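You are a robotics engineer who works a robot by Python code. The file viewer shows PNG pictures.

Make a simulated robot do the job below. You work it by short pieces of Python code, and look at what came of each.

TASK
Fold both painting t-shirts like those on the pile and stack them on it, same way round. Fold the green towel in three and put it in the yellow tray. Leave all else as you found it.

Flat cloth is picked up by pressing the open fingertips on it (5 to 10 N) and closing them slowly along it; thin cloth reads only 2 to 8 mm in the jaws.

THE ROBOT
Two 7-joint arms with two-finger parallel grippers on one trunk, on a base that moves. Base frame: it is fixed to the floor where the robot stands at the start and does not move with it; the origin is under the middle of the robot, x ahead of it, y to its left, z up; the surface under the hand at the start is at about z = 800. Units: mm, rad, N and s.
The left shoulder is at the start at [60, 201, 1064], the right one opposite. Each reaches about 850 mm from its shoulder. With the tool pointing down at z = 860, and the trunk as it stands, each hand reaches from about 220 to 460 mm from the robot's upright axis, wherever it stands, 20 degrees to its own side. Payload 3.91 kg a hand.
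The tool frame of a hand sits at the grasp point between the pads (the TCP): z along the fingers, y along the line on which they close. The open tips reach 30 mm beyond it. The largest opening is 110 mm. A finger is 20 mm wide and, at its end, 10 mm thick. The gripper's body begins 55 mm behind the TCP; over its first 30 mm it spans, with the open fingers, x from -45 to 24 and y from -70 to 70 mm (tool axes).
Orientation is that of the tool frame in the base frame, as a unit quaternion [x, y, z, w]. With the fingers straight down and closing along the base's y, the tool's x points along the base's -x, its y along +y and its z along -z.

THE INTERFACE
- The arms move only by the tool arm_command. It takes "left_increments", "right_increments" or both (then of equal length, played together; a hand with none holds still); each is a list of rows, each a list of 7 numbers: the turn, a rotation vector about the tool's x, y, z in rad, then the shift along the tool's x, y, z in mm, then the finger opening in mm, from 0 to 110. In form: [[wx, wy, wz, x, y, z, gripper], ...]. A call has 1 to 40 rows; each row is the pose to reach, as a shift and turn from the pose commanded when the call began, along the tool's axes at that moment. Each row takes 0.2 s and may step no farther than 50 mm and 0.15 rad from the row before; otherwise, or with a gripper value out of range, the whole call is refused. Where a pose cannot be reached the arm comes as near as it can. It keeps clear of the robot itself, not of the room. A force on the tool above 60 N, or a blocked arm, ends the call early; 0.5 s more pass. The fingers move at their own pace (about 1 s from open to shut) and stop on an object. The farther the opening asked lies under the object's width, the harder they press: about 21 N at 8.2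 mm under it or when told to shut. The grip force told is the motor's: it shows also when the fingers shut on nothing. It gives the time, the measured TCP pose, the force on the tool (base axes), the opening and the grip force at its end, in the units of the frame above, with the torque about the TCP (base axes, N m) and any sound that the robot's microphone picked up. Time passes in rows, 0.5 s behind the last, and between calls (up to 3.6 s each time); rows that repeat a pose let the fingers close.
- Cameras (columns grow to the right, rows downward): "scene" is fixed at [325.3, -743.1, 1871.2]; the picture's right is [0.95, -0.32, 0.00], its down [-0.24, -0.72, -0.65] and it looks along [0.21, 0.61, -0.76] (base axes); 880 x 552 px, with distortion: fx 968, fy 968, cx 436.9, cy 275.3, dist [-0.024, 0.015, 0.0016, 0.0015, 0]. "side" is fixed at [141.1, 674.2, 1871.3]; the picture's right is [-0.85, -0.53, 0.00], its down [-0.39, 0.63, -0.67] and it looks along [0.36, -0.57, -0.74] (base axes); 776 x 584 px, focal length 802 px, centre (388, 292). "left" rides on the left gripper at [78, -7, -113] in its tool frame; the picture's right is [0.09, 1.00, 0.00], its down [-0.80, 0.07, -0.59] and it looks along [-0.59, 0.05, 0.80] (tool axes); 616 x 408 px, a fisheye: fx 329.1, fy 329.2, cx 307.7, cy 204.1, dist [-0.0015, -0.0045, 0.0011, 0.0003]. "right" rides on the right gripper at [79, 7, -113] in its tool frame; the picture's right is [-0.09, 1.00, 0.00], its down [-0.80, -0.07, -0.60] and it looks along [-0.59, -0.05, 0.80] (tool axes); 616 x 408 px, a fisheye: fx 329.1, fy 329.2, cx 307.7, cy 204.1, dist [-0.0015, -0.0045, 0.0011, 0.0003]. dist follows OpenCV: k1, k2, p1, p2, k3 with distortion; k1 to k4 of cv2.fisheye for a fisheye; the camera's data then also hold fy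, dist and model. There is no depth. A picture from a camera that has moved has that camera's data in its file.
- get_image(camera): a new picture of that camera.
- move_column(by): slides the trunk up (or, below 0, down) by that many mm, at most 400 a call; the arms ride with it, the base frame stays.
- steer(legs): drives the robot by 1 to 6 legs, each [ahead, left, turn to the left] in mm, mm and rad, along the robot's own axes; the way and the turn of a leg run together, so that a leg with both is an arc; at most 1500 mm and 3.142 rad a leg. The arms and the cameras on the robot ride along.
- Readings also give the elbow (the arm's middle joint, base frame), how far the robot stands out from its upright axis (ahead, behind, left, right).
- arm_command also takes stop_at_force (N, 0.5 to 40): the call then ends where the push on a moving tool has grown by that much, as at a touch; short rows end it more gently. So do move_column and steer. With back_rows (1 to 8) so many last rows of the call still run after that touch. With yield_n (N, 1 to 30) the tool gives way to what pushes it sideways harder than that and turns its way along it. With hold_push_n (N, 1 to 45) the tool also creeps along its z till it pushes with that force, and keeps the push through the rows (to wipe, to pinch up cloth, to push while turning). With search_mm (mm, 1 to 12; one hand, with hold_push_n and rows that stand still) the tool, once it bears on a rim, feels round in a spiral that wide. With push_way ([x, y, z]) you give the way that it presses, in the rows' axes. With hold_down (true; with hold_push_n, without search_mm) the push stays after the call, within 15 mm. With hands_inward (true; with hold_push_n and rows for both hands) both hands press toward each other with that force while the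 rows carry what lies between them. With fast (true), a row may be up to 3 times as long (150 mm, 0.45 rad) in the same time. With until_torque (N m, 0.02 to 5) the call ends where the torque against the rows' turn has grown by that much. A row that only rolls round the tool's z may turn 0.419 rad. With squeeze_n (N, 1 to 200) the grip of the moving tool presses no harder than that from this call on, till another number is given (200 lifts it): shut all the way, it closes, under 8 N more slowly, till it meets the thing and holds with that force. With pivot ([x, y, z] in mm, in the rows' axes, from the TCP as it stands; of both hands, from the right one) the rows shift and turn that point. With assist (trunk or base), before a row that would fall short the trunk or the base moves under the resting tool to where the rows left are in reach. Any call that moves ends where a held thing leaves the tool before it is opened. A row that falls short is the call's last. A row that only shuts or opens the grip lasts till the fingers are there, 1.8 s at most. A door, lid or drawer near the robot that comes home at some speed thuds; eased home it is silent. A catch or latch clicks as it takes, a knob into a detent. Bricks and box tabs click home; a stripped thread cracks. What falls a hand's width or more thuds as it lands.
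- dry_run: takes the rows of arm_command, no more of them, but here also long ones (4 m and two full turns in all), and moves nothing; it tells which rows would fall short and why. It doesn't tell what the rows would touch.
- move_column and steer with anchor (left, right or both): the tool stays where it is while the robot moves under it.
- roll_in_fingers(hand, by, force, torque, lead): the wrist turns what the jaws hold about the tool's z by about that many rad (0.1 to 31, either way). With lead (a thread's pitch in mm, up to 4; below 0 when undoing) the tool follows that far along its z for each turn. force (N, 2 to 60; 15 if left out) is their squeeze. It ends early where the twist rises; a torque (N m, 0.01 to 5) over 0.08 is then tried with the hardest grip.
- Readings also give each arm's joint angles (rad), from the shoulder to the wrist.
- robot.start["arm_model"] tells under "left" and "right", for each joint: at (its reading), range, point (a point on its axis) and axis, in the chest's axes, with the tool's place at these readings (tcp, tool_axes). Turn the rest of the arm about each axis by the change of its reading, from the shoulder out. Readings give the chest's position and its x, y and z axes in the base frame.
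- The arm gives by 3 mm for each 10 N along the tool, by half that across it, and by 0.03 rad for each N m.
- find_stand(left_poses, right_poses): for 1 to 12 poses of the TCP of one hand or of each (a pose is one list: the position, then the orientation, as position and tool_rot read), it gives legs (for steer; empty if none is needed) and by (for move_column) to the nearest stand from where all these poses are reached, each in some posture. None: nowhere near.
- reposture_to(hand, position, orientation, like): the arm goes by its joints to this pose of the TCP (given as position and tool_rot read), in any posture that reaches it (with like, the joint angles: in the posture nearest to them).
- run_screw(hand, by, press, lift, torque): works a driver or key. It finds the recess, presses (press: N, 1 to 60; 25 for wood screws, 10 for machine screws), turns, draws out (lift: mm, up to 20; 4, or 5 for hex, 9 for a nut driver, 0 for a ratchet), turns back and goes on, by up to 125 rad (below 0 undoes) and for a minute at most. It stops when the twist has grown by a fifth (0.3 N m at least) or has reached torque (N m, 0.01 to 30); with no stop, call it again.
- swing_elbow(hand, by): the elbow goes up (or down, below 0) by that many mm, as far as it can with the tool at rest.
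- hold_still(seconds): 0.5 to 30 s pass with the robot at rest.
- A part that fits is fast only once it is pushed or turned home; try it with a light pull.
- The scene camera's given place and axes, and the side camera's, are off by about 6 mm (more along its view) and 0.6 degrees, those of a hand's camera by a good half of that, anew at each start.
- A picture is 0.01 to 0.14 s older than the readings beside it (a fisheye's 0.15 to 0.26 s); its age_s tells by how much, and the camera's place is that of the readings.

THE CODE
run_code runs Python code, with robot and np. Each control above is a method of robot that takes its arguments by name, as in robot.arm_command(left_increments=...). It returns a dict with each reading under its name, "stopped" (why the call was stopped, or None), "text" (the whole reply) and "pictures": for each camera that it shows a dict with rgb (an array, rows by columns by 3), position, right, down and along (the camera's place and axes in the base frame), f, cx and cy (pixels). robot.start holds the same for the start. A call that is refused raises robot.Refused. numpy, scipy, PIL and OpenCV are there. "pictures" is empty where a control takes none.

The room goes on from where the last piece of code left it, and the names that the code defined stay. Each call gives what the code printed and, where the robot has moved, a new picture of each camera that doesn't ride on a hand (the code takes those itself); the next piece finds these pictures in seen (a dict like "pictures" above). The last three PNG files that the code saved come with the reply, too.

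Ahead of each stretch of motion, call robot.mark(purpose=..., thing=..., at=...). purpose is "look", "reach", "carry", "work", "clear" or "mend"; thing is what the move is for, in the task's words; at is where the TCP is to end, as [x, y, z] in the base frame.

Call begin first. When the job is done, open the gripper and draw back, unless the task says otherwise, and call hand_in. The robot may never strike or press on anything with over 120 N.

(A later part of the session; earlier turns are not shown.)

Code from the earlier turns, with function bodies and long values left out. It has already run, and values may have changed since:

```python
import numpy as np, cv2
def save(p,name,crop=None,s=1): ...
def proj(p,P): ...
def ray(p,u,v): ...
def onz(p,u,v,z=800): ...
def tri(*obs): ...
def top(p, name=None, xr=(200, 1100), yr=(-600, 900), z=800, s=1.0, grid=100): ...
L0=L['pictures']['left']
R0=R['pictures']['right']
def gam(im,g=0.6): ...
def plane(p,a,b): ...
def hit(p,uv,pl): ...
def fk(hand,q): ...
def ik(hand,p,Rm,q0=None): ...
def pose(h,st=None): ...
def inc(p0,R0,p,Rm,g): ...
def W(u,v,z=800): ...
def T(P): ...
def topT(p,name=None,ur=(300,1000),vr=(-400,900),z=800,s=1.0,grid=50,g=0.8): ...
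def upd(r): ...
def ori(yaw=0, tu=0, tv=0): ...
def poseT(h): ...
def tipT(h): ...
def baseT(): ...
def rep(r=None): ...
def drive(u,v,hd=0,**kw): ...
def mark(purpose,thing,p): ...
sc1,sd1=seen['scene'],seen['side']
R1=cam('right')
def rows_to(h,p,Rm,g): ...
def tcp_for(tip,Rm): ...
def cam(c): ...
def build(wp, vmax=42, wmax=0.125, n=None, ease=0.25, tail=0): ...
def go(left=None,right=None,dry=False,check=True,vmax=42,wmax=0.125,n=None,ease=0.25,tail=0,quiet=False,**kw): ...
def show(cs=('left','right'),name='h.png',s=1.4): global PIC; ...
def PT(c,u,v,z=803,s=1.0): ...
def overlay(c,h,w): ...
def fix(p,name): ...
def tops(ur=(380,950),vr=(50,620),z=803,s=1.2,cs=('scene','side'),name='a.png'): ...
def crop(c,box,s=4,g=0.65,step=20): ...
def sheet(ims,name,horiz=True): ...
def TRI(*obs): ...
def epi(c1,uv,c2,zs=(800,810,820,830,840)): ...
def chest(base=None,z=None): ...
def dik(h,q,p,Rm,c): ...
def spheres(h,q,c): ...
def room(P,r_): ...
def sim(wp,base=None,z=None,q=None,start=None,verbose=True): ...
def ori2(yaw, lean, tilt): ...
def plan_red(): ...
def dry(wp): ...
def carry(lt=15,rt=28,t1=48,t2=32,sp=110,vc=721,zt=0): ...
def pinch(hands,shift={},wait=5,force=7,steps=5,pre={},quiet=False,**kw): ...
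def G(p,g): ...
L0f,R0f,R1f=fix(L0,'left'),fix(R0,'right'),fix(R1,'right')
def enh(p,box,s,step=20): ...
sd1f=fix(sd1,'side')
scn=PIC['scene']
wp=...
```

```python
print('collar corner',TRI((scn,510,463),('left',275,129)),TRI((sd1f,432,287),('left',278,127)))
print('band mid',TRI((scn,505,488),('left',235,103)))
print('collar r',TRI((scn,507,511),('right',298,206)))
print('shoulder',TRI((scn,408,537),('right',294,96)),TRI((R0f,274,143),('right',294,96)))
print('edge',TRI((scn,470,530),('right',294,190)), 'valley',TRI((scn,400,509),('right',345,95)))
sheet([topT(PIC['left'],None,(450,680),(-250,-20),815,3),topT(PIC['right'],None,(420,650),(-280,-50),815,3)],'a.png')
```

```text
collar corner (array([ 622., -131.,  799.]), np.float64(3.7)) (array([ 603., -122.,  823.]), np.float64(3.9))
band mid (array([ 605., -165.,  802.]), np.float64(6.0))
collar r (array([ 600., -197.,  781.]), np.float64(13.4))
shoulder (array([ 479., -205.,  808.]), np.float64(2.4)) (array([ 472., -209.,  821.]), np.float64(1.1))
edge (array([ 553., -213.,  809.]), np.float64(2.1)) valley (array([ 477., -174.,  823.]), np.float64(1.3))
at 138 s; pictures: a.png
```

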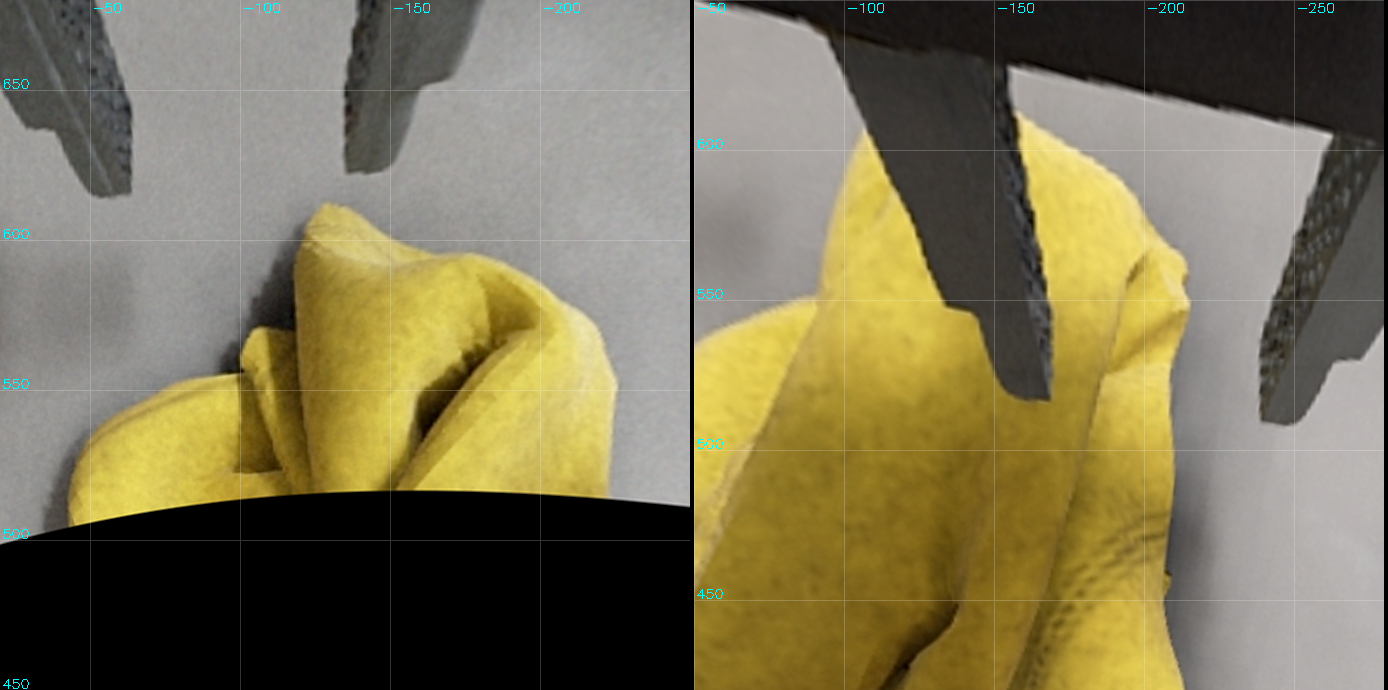

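```python
mark('reach','yellow painting t-shirt',(608,-134,838))
wp=dict(left=[((606,-120,870),ori(-55,-8,-8),38),((604,-134,840),ori(-90,-10,-6),38),((603,-135,809),ori(-90,-10,-6),38)],
        right=[((488,-212,865),ori(0,8,10),38),((487,-206,842),ori(0,12,10),38),((487,-202,811),ori(0,12,10),38)])
r=go(**wp,quiet=True)
if r:
    r=go(left=[((597,-135,809),None,13),((595,-135,809),None,0)],right=[((487,-196,811),None,13),((487,-194,811),None,0)],n=5,ease=0,tail=3,check=False)
show(); sheet([enh(PIC['left'],(160,20,460,240),2.7),enh(PIC['right'],(160,20,460,240),2.7)],'a.png')
```

```text
> left joints allow a turn about the tool's z of: [2.618, -4.189]
  > right joints allow a turn about the tool's z of: [4.887, -4.189]
left tcp [ 601.  -132.1  839.1] tip [ 595.7 -135.2  809.7] z [-0.18 -0.1  -0.98] F [-0.6  0.4  0.6] w 2.8 5.4 q [-0.21  1.58  0.84  1.06 -1.1   1.24 -0.44] elb [ 528.  168. 1134.]
right tcp [ 481.1 -199.8  839.8] tip [ 487.3 -194.7  810.9] z [ 0.21  0.17 -0.96] F [ 0.  -1.1  4. ] w 3.4 21.2 q [ 0.19  0.69 -0.17  2.33 -0.07 -0.13 -0.28] elb [ 410. -298. 1343.]
t 143.5 base [1.394e+02 2.870e+01 1.000e-01] chest z 1111.1 out [550.0, 290.0, 290.0, 400.0]
at 144 s; pictures: scene, side, h.png, a.png
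```

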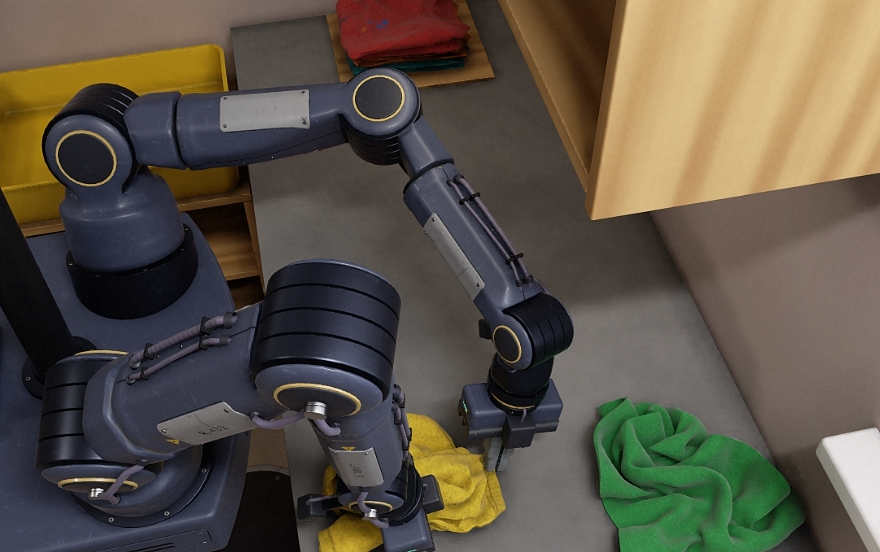

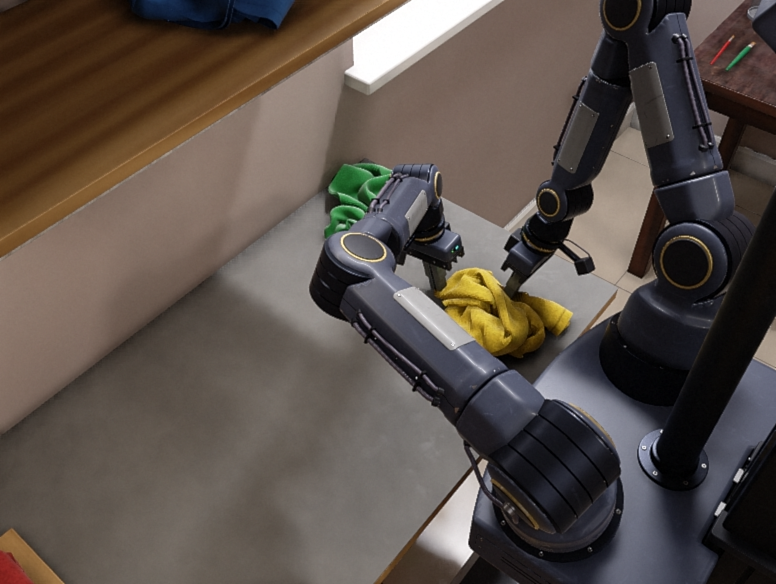

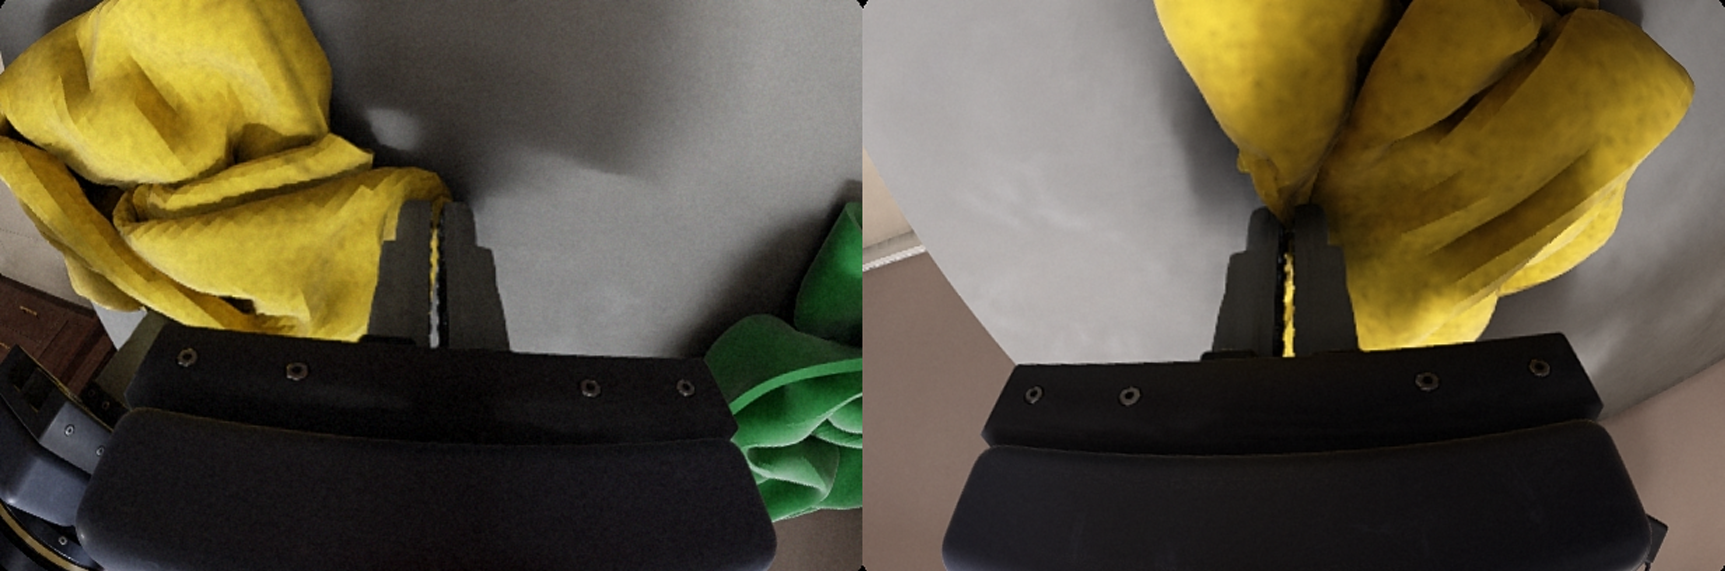

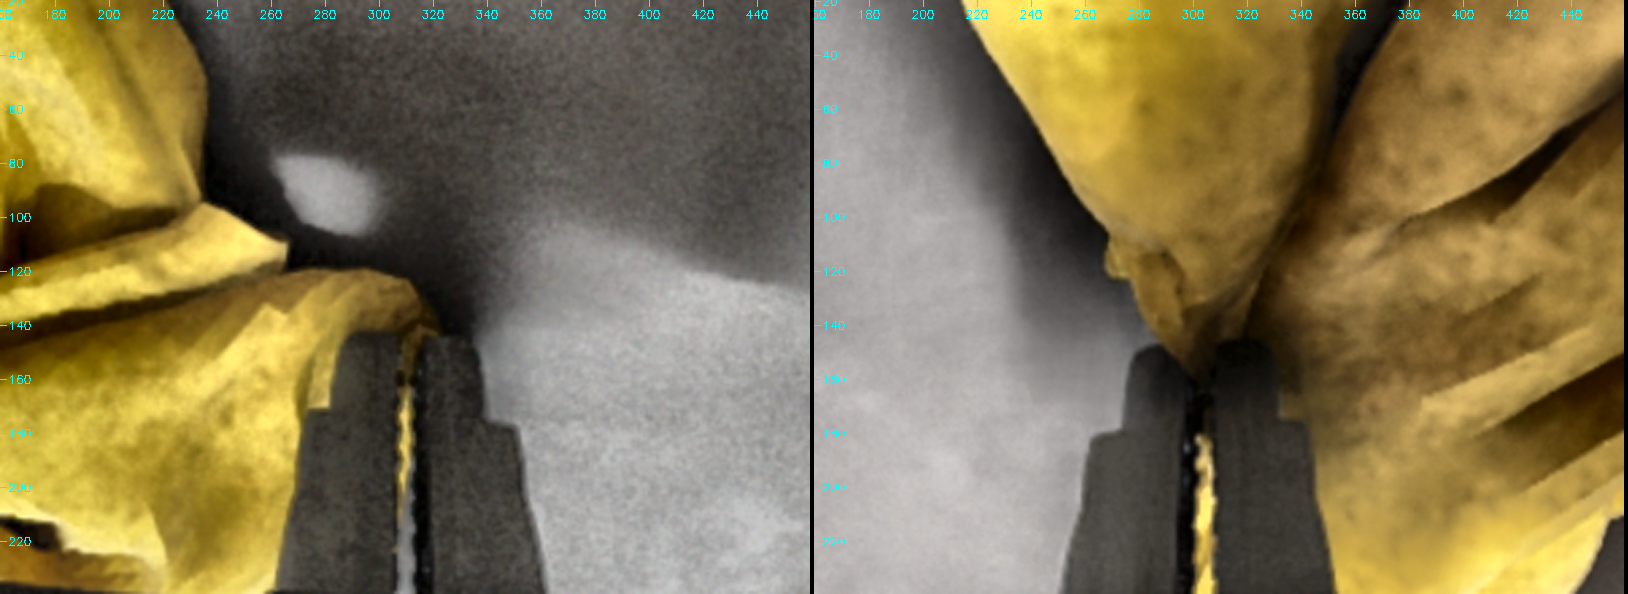

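```python
mark('work','yellow painting t-shirt',(500,20,1290))
wp=dict(left=[((595,-120,900),ori(-90,-5,-6),0),((555,-10,1080),ori(-90,12,-6),0),((520,100,1270),ori(-90,32,-6),0)],
        right=[((492,-200,900),ori(15,12,10),0),((505,-150,1080),ori(60,20,8),0),((520,-55,1265),ori(90,32,8),0)])
q=sim(wp)
r=go(**wp)
show()
```

```text
0 arm-arm 39 | l err 0 cup/wallL/wallB/tab [143 549 257  88] q [-0.2  1.4  0.9  1.2 -1.1  1.3 -0.3] | r err 0 cup/wallL/wallB/tab [137 952 424  88] q [ 0.   0.4 -0.2  2.3 -0.2  0.2 -0.4]
1 arm-arm 42 | l err 0 cup/wallL/wallB/tab [ 81 463 275 194] q [ 0.   0.8  1.1  1.7 -1.   1.3 -0.2] | r err 0 cup/wallL/wallB/tab [153 952 406 191] q [-0.4 -0.1 -0.1  2.2 -0.4  0.8 -0.6]
2 arm-arm 59 | l err 0 cup/wallL/wallB/tab [ 71 393 348 236] q [ 0.8  0.2  1.8  1.7 -0.8  1.4 -0.5] | r err 0 cup/wallL/wallB/tab [ 75 866 407 237] q [-0.6 -0.1  0.2  1.8 -0.5  1.2 -0.8]
  > left joints allow a turn about the tool's z of: [2.793, -3.665]
  > right joints allow a turn about the tool's z of: [3.84, -2.269]
left tcp [ 502.3  103.9 1294.2] tip [ 518.2  100.7 1269. ] z [ 0.53 -0.11 -0.84] F [0.1 0.2 0.1] w 2.5 4.8 q [ 0.79  0.22  1.85  1.74 -0.81  1.4  -0.5 ] elb [ 248.  395. 1404.]
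right tcp [ 505.   -60.2 1289.3] tip [ 520.8  -56.2 1264.1] z [ 0.53  0.13 -0.84] F [-0.3 -0.  -0.1] w 3.4 21.1 q [-0.51 -0.1   0.25  1.78 -0.52  1.2  -0.77] elb [ 170. -300. 1423.]
t 148.5 base [1.394e+02 2.870e+01 1.000e-01] chest z 1112.0 out [390.0, 290.0, 440.0, 410.0]
at 150 s; pictures: scene, side, h.png
```

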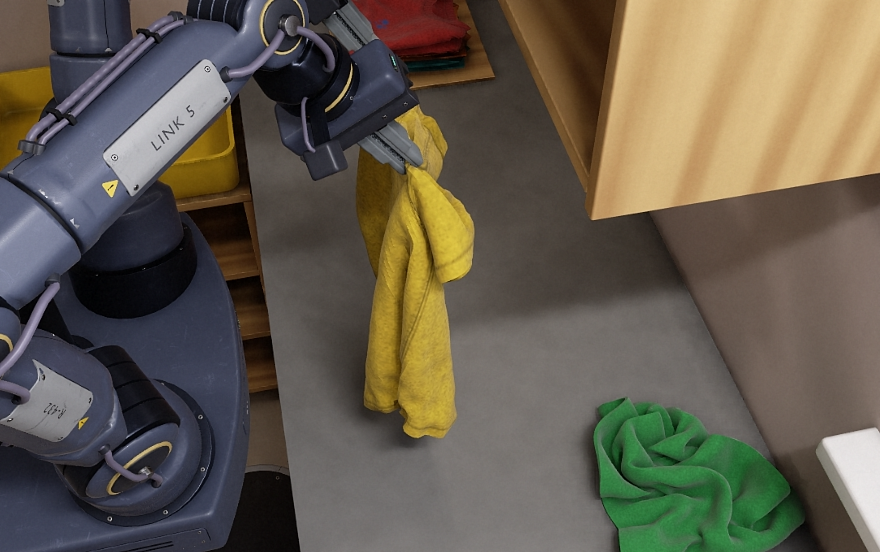

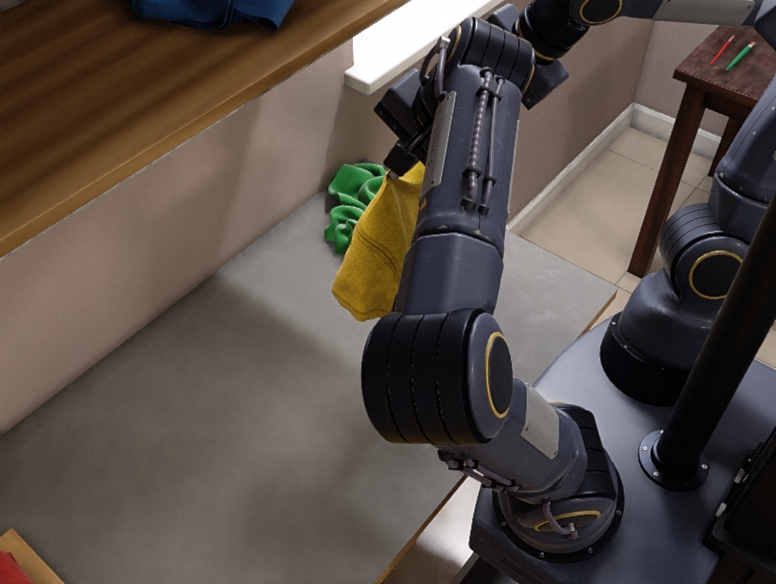

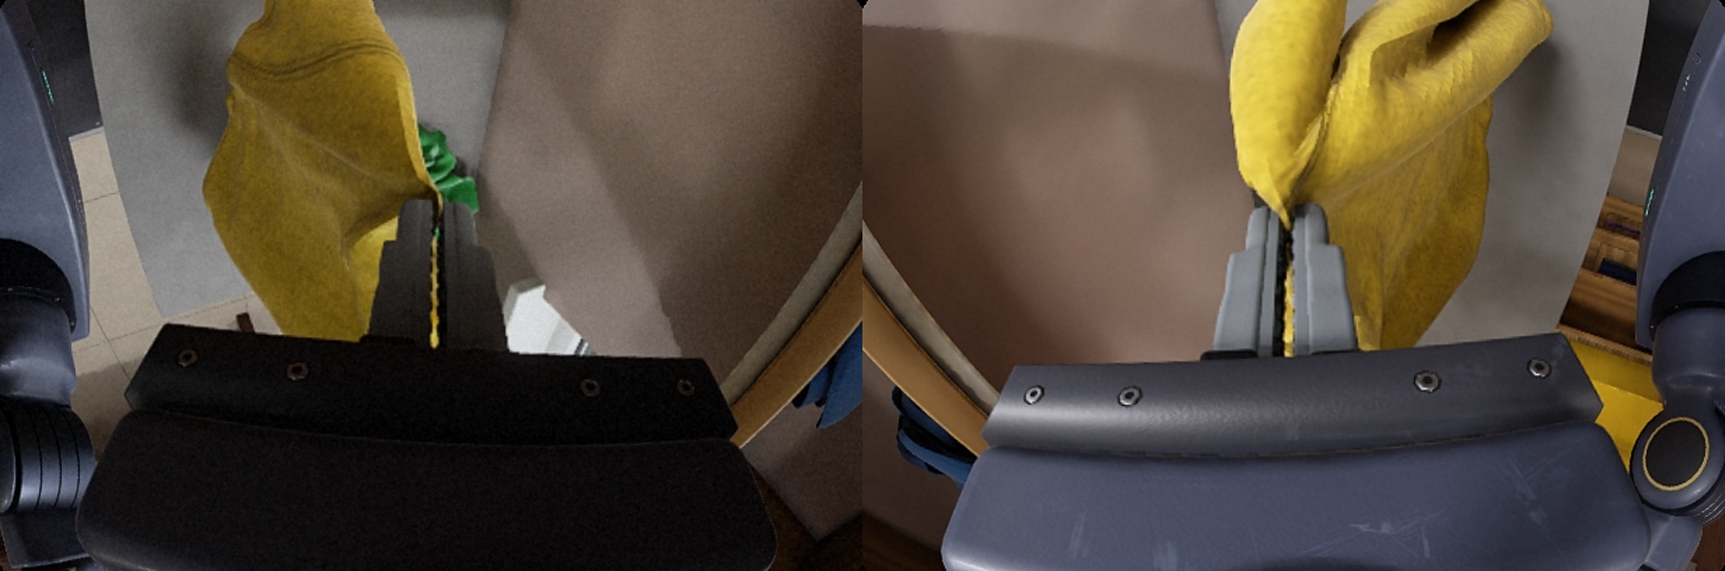

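```python
pl=plane(PIC['scene'],(440+146/2.5,0),(440+362/2.5,490/2.5))
print('cupboard edge',[np.round(T(hit(PIC['left'],uv,pl))) for uv in ((724/1.4,418/1.4),(860/1.4,212/1.4))],[np.round(T(hit(PIC['right'],uv,pl))) for uv in ((120/1.4,420/1.4),(3/1.4,265/1.4))])
mark('work','yellow painting t-shirt',(650,70,860))
wp=dict(left=[((490,270,1250),ori(-100,30,-6),0),((520,270,1110),ori(-110,15,-6),0),((610,200,960),ori(-112,0,0),0),((690,135,828),ori(-112,-14,6),0)],
        right=[((462,120,1248),ori(80,30,8),0),((468,125,1110),ori(70,18,8),0),((552,58,970),ori(68,6,10),0),((632,-8,860),ori(68,-4,14),0)])
q=sim(wp)
r=go(**wp)
show(); tops(ur=(330,800),vr=(-150,450),z=810,s=1.3)
```

```text
cupboard edge [array([ 618.,   41., 1379.]), array([ 622.,  155., 1372.])] [array([ 616.,  -14., 1384.]), array([ 618., -101., 1378.])]
0 arm-arm 61 | l err 0 cup/wallL/wallB/tab [ 80 258 420 237] q [ 1.3  0.8  2.5  1.9 -1.   1.8 -0.8] | r err 0 cup/wallL/wallB/tab [ 82 692 421 237] q [-0.8  0.3  0.5  1.6 -0.7  1.3 -0. ]
1 arm-arm 61 | l err 0 cup/wallL/wallB/tab [104 244 385 237] q [ 1.2  0.9  2.1  2.  -1.1  1.7 -1. ] | r err 0 cup/wallL/wallB/tab [132 687 438 237] q [-0.7  0.4  0.4  1.8 -0.6  1.   0.2]
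2 arm-arm 58 | l err 0 cup/wallL/wallB/tab [ 92 250 266 234] q [ 0.7  1.2  1.4  1.7 -1.4  1.6 -1. ] | r err 0 cup/wallL/wallB/tab [132 695 330 237] q [-0.3  0.7  0.3  1.9 -0.6  0.7 -0.1]
3 arm-arm 59 | l err 0 cup/wallL/wallB/tab [167 332 146  87] q [ 0.3  1.5  1.1  1.  -1.5  1.7 -1.2] | r err 0 cup/wallL/wallB/tab [ 91 766 231 126] q [ 0.   1.   0.4  1.6 -0.6  0.8 -0.6]
  > left joints allow a turn about the tool's z of: [1.745, -4.189]
  > right joints allow a turn about the tool's z of: [4.712, -2.793]
left tcp [697.5 133.9 856.7] tip [690.2 137.  827.8] z [-0.24  0.1  -0.96] F [-0.3  0.5  0.1] w 2.5 4.8 q [ 0.26  1.48  1.04  1.05 -1.39  1.65 -1.19] elb [ 522.  325. 1109.]
right tcp [633.2 -15.4 888.4] tip [631.3  -8.  859.4] z [-0.06  0.25 -0.97] F [-0.1 -0.2  0. ] w 3.1 21.1 q [ 0.04  0.98  0.35  1.58 -0.56  0.77 -0.57] elb [ 479. -244. 1285.]
t 155.1 base [1.394e+02 2.870e+01 1.000e-01] chest z 1111.0 out [670.0, 290.0, 370.0, 350.0]
at 155 s; pictures: scene, side, h.png, a.png
```

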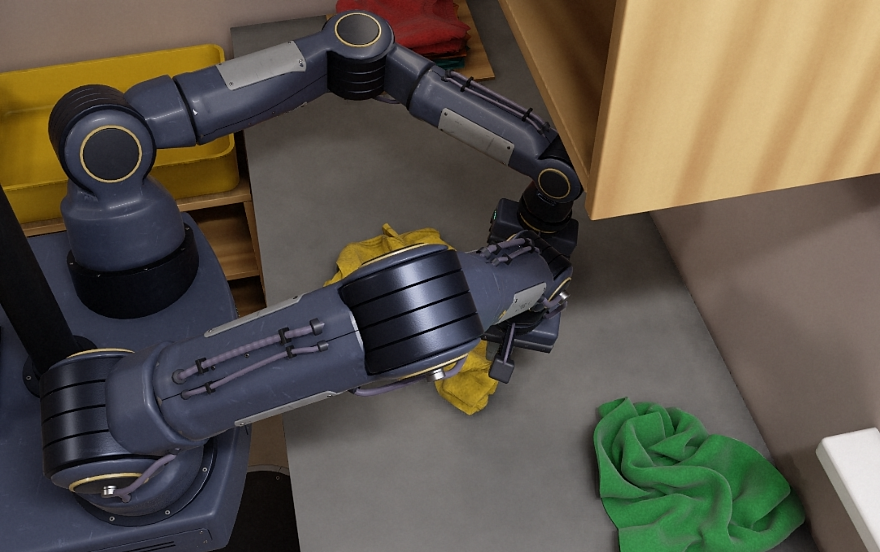

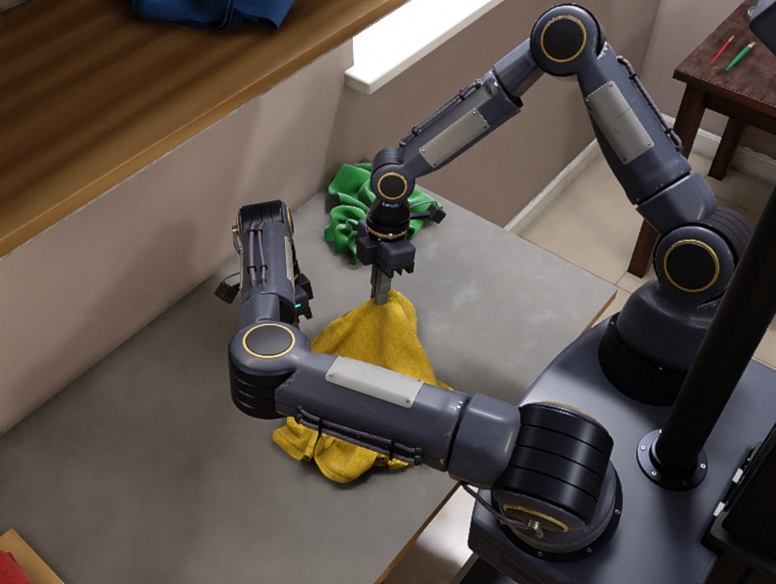

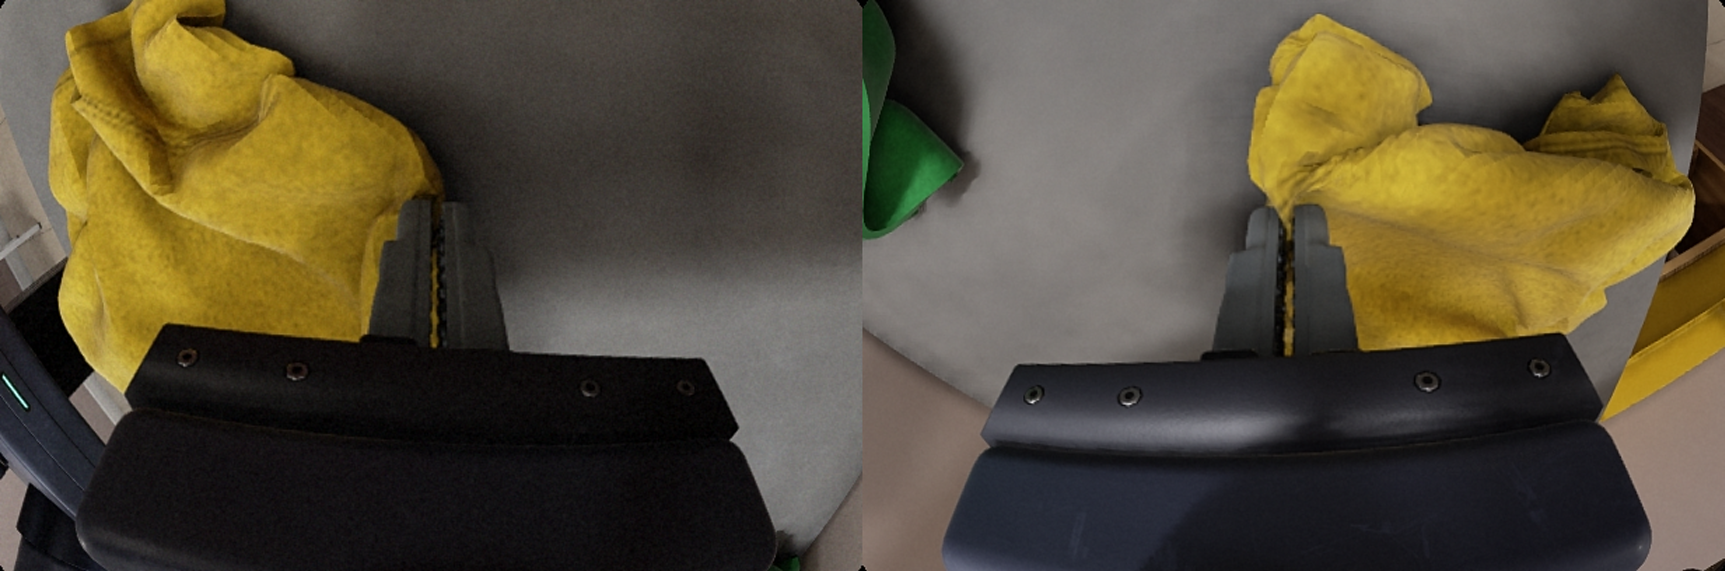

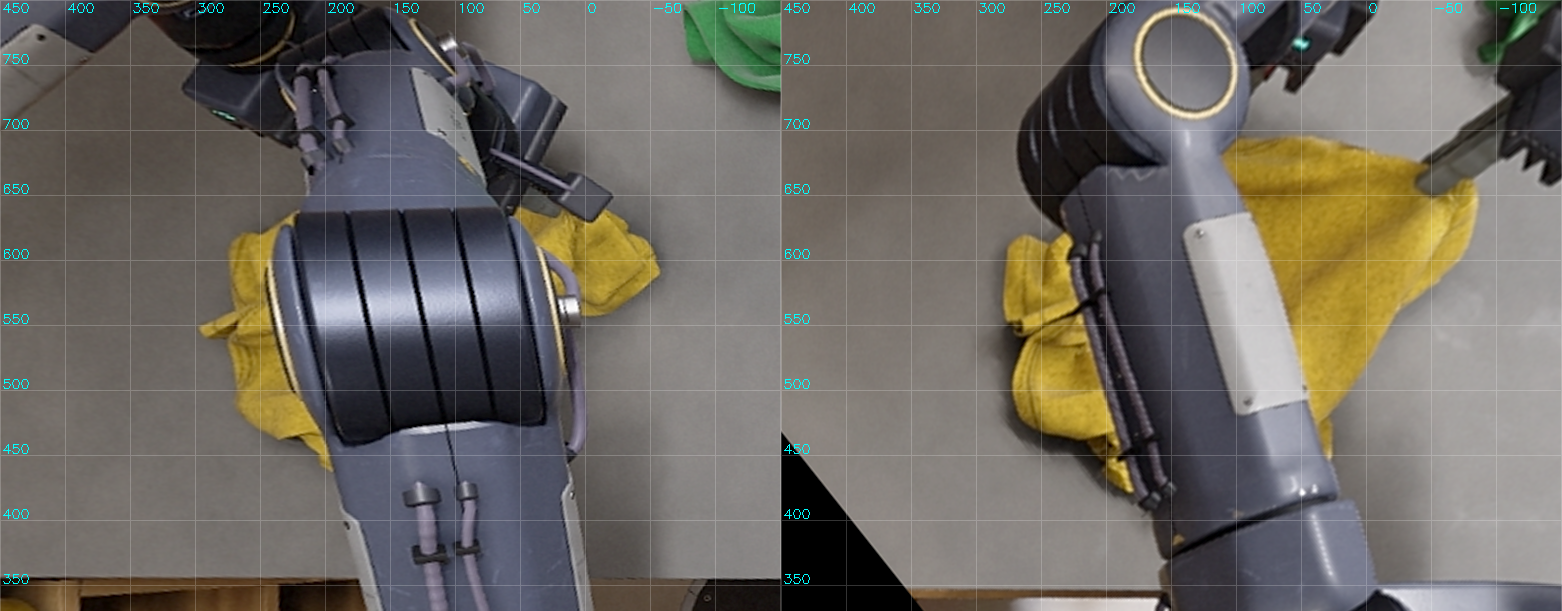

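```python
def room(P,r_):
    d=np.stack([612-P[:,0],1375-P[:,2],-292-P[:,1]],1); cup=np.where((d>0).any(1),np.linalg.norm(np.maximum(d,0),axis=1),d.max(1))-r_
    return cup.min(),(855-P[:,1]-r_).min(),(948-P[:,0]-r_).min(),(P[:,2]-800-r_)[:-1].min()
sheet([enh(PIC['left'],(20,0,340,230),4)],'a.png'); sheet([topT(PIC['left'],None,(450,750),(50,330),815,3.2)],'b.png')
```

```text
at 155 s; pictures: a.png, b.png
```

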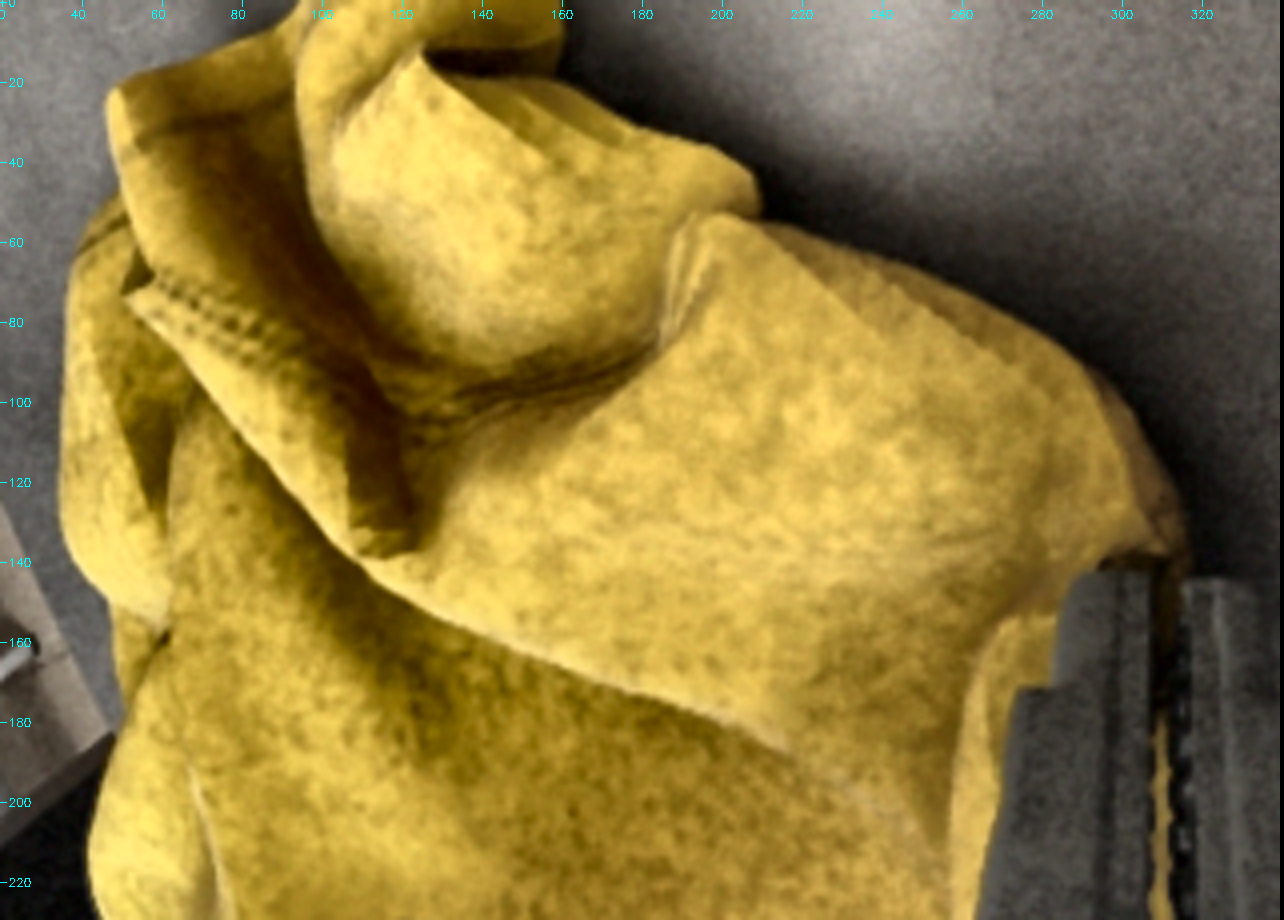

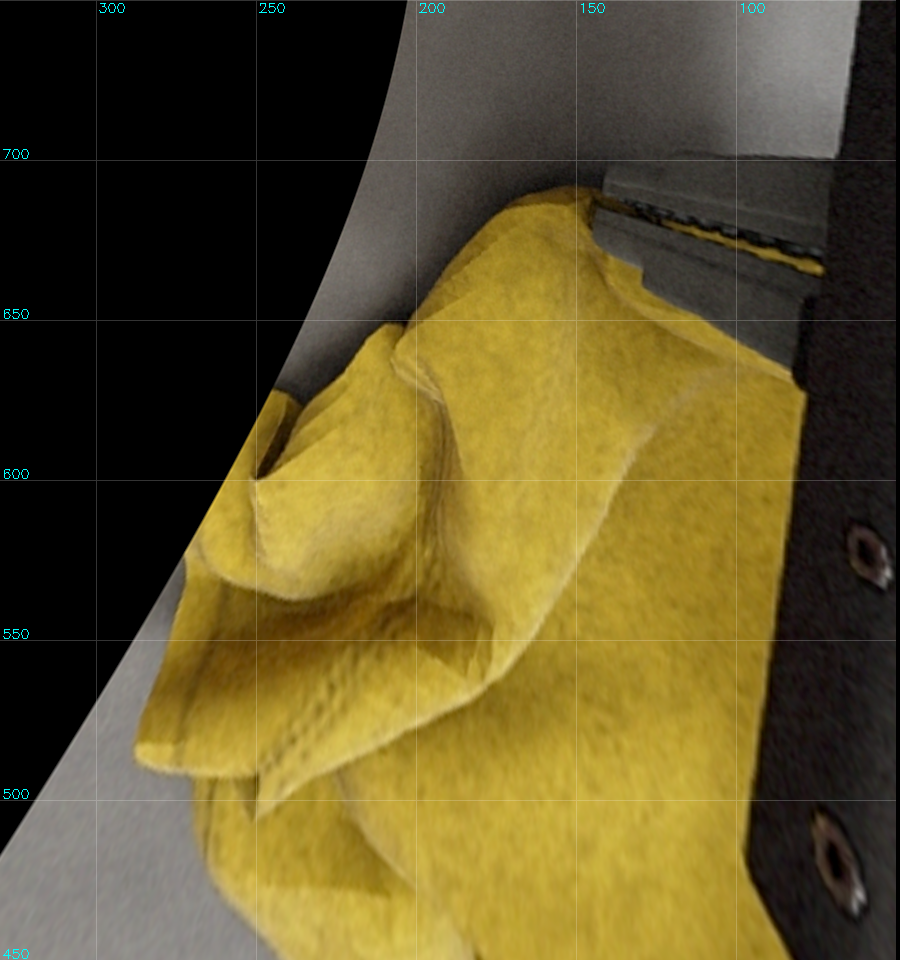

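```python
mark('reach','yellow painting t-shirt',(648,196,885))
r=go(left=[((691,137,824),None,22),((690,145,850),ori(-100,-10,4),34),((648,196,856),ori(-40,0,-4),42)],vmax=30)
show(); sheet([enh(PIC['left'],(150,0,470,230),4)],'a.png'); sheet([topT(PIC['left'],None,(500,750),(80,300),812,3.6)],'b.png')
```

```text
> left joints allow a turn about the tool's z of: [3.142, -4.363]
left tcp [648.2 197.9 885.7] tip [648.2 195.9 855.8] z [-0.   -0.07 -1.  ] F [-0.   0.4  0.1] w 41.9 0.0 q [ 0.63  1.23  1.1   1.62 -1.41  1.32  0.18] elb [ 453.  450. 1153.]
right tcp [633.2 -14.8 888.7] tip [631.3  -7.5 859.7] z [-0.06  0.24 -0.97] F [-0.1 -0.   0. ] w 3.1 21.2 q [ 0.04  0.98  0.35  1.58 -0.56  0.78 -0.57] elb [ 479. -244. 1285.]
t 158.4 base [1.394e+02 2.870e+01 1.000e-01] chest z 1110.9 out [570.0, 290.0, 490.0, 350.0]
at 158 s; pictures: scene, side, h.png, a.png, b.png
```

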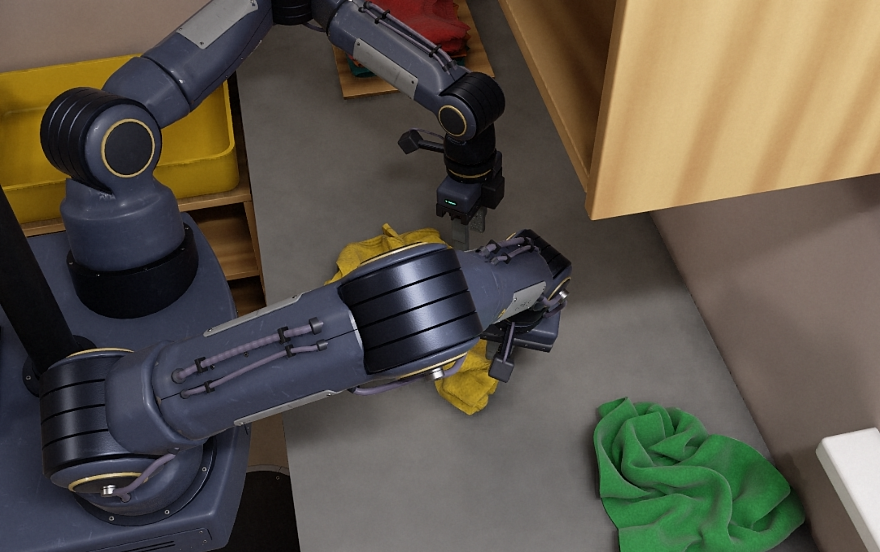

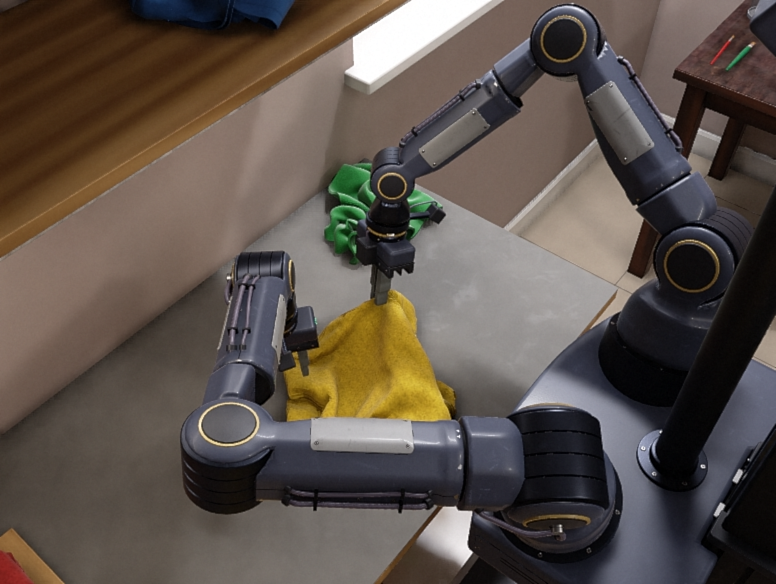

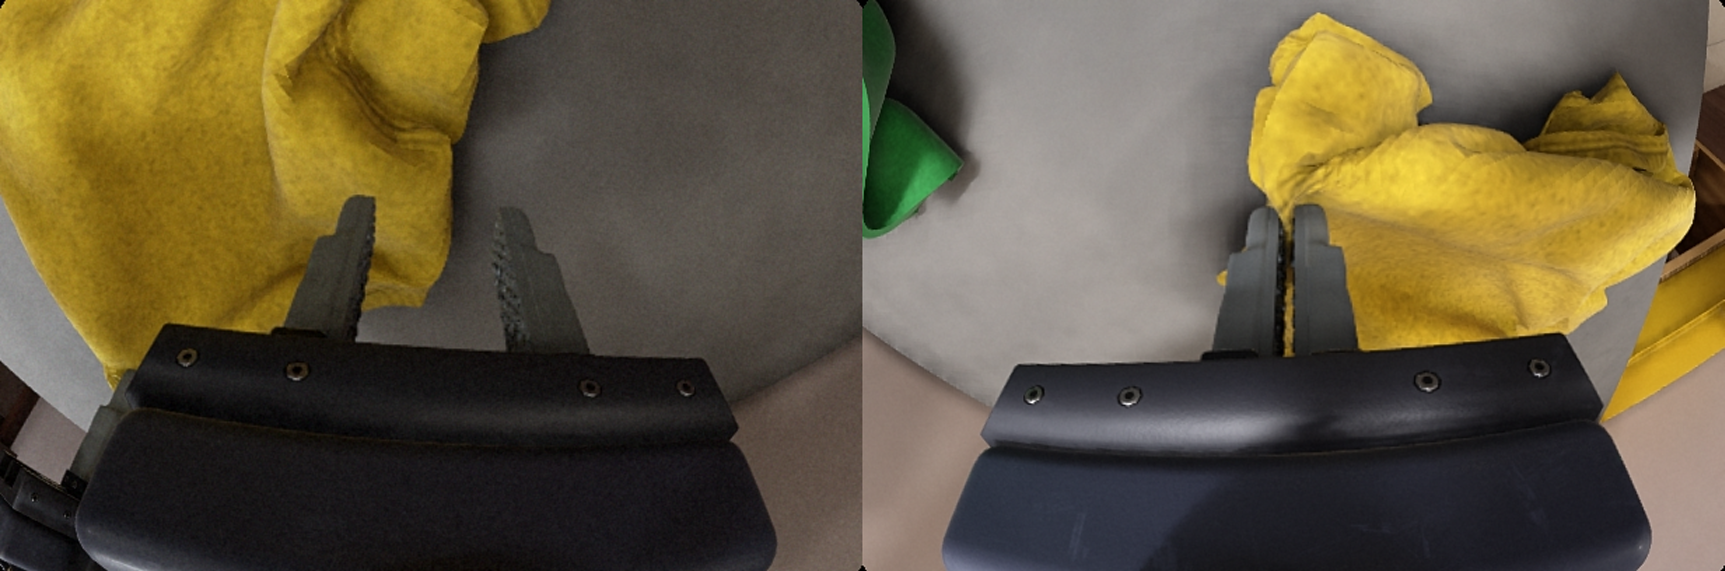

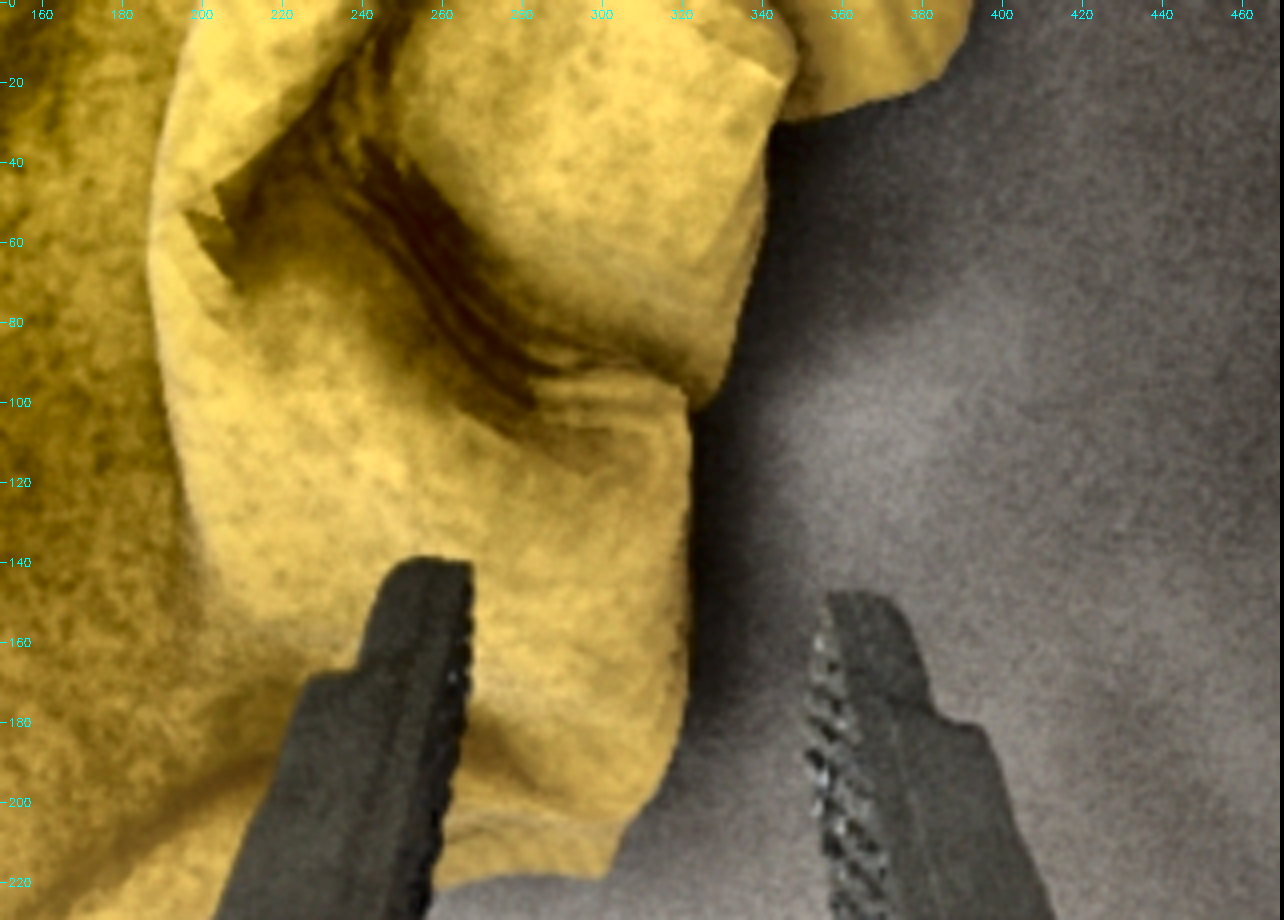

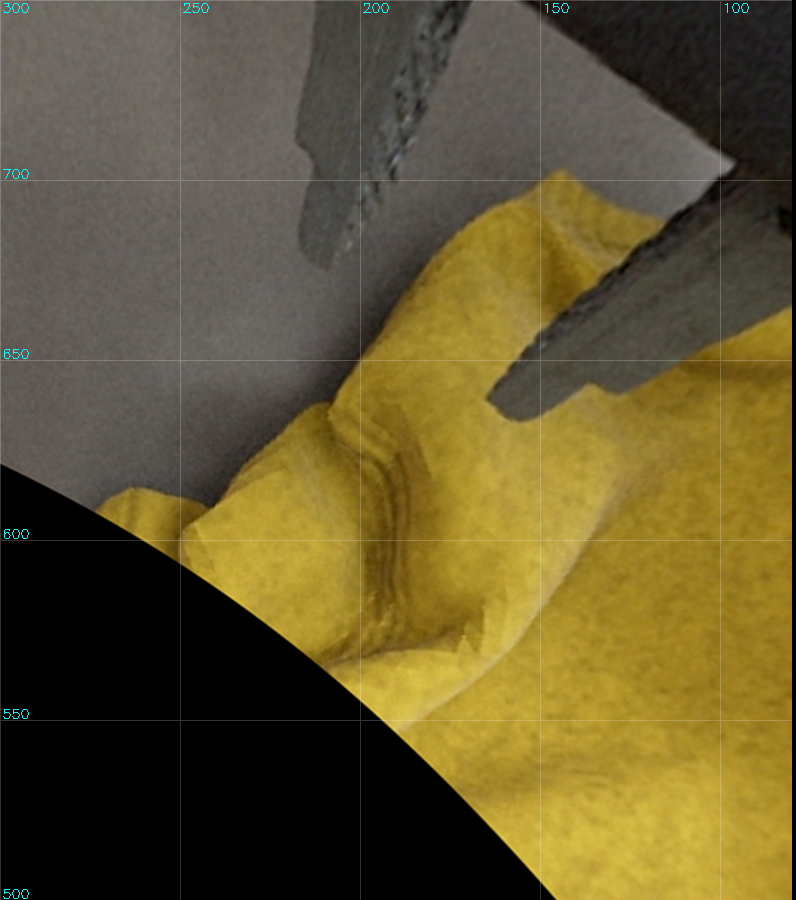

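```python
mark('reach','yellow painting t-shirt',(631,184,833))
r=go(left=[((640,194,816),ori(-38,0,-3),42)],quiet=True,vmax=30)
r=pinch(('left',),{'left':(-8,-10.5,0)},wait=6,force=5,steps=5)
show(); sheet([enh(PIC['left'],(160,20,460,240),3)],'a.png')
```

```text
> left joints allow a turn about the tool's z of: [3.316, -2.618]
left tcp [632.8 185.6 833.2] tip [633.  183.9 803.2] z [ 0.01 -0.06 -1.  ] F [1.5 2.4 4.3] w 5.3 4.1 q [ 0.63  1.31  1.    1.66 -1.53  1.23  0.3 ] elb [ 461.  444. 1128.]
right tcp [633.1 -14.6 888.7] tip [631.2  -7.3 859.7] z [-0.06  0.24 -0.97] F [-0.1 -0.1  0. ] w 3.1 20.9 q [ 0.04  0.98  0.35  1.58 -0.56  0.77 -0.57] elb [ 480. -244. 1285.]
t 162.4 base [1.395e+02 2.880e+01 1.000e-01] chest z 1111.9 out [560.0, 290.0, 490.0, 350.0]
at 162 s; pictures: scene, side, h.png, a.png
```

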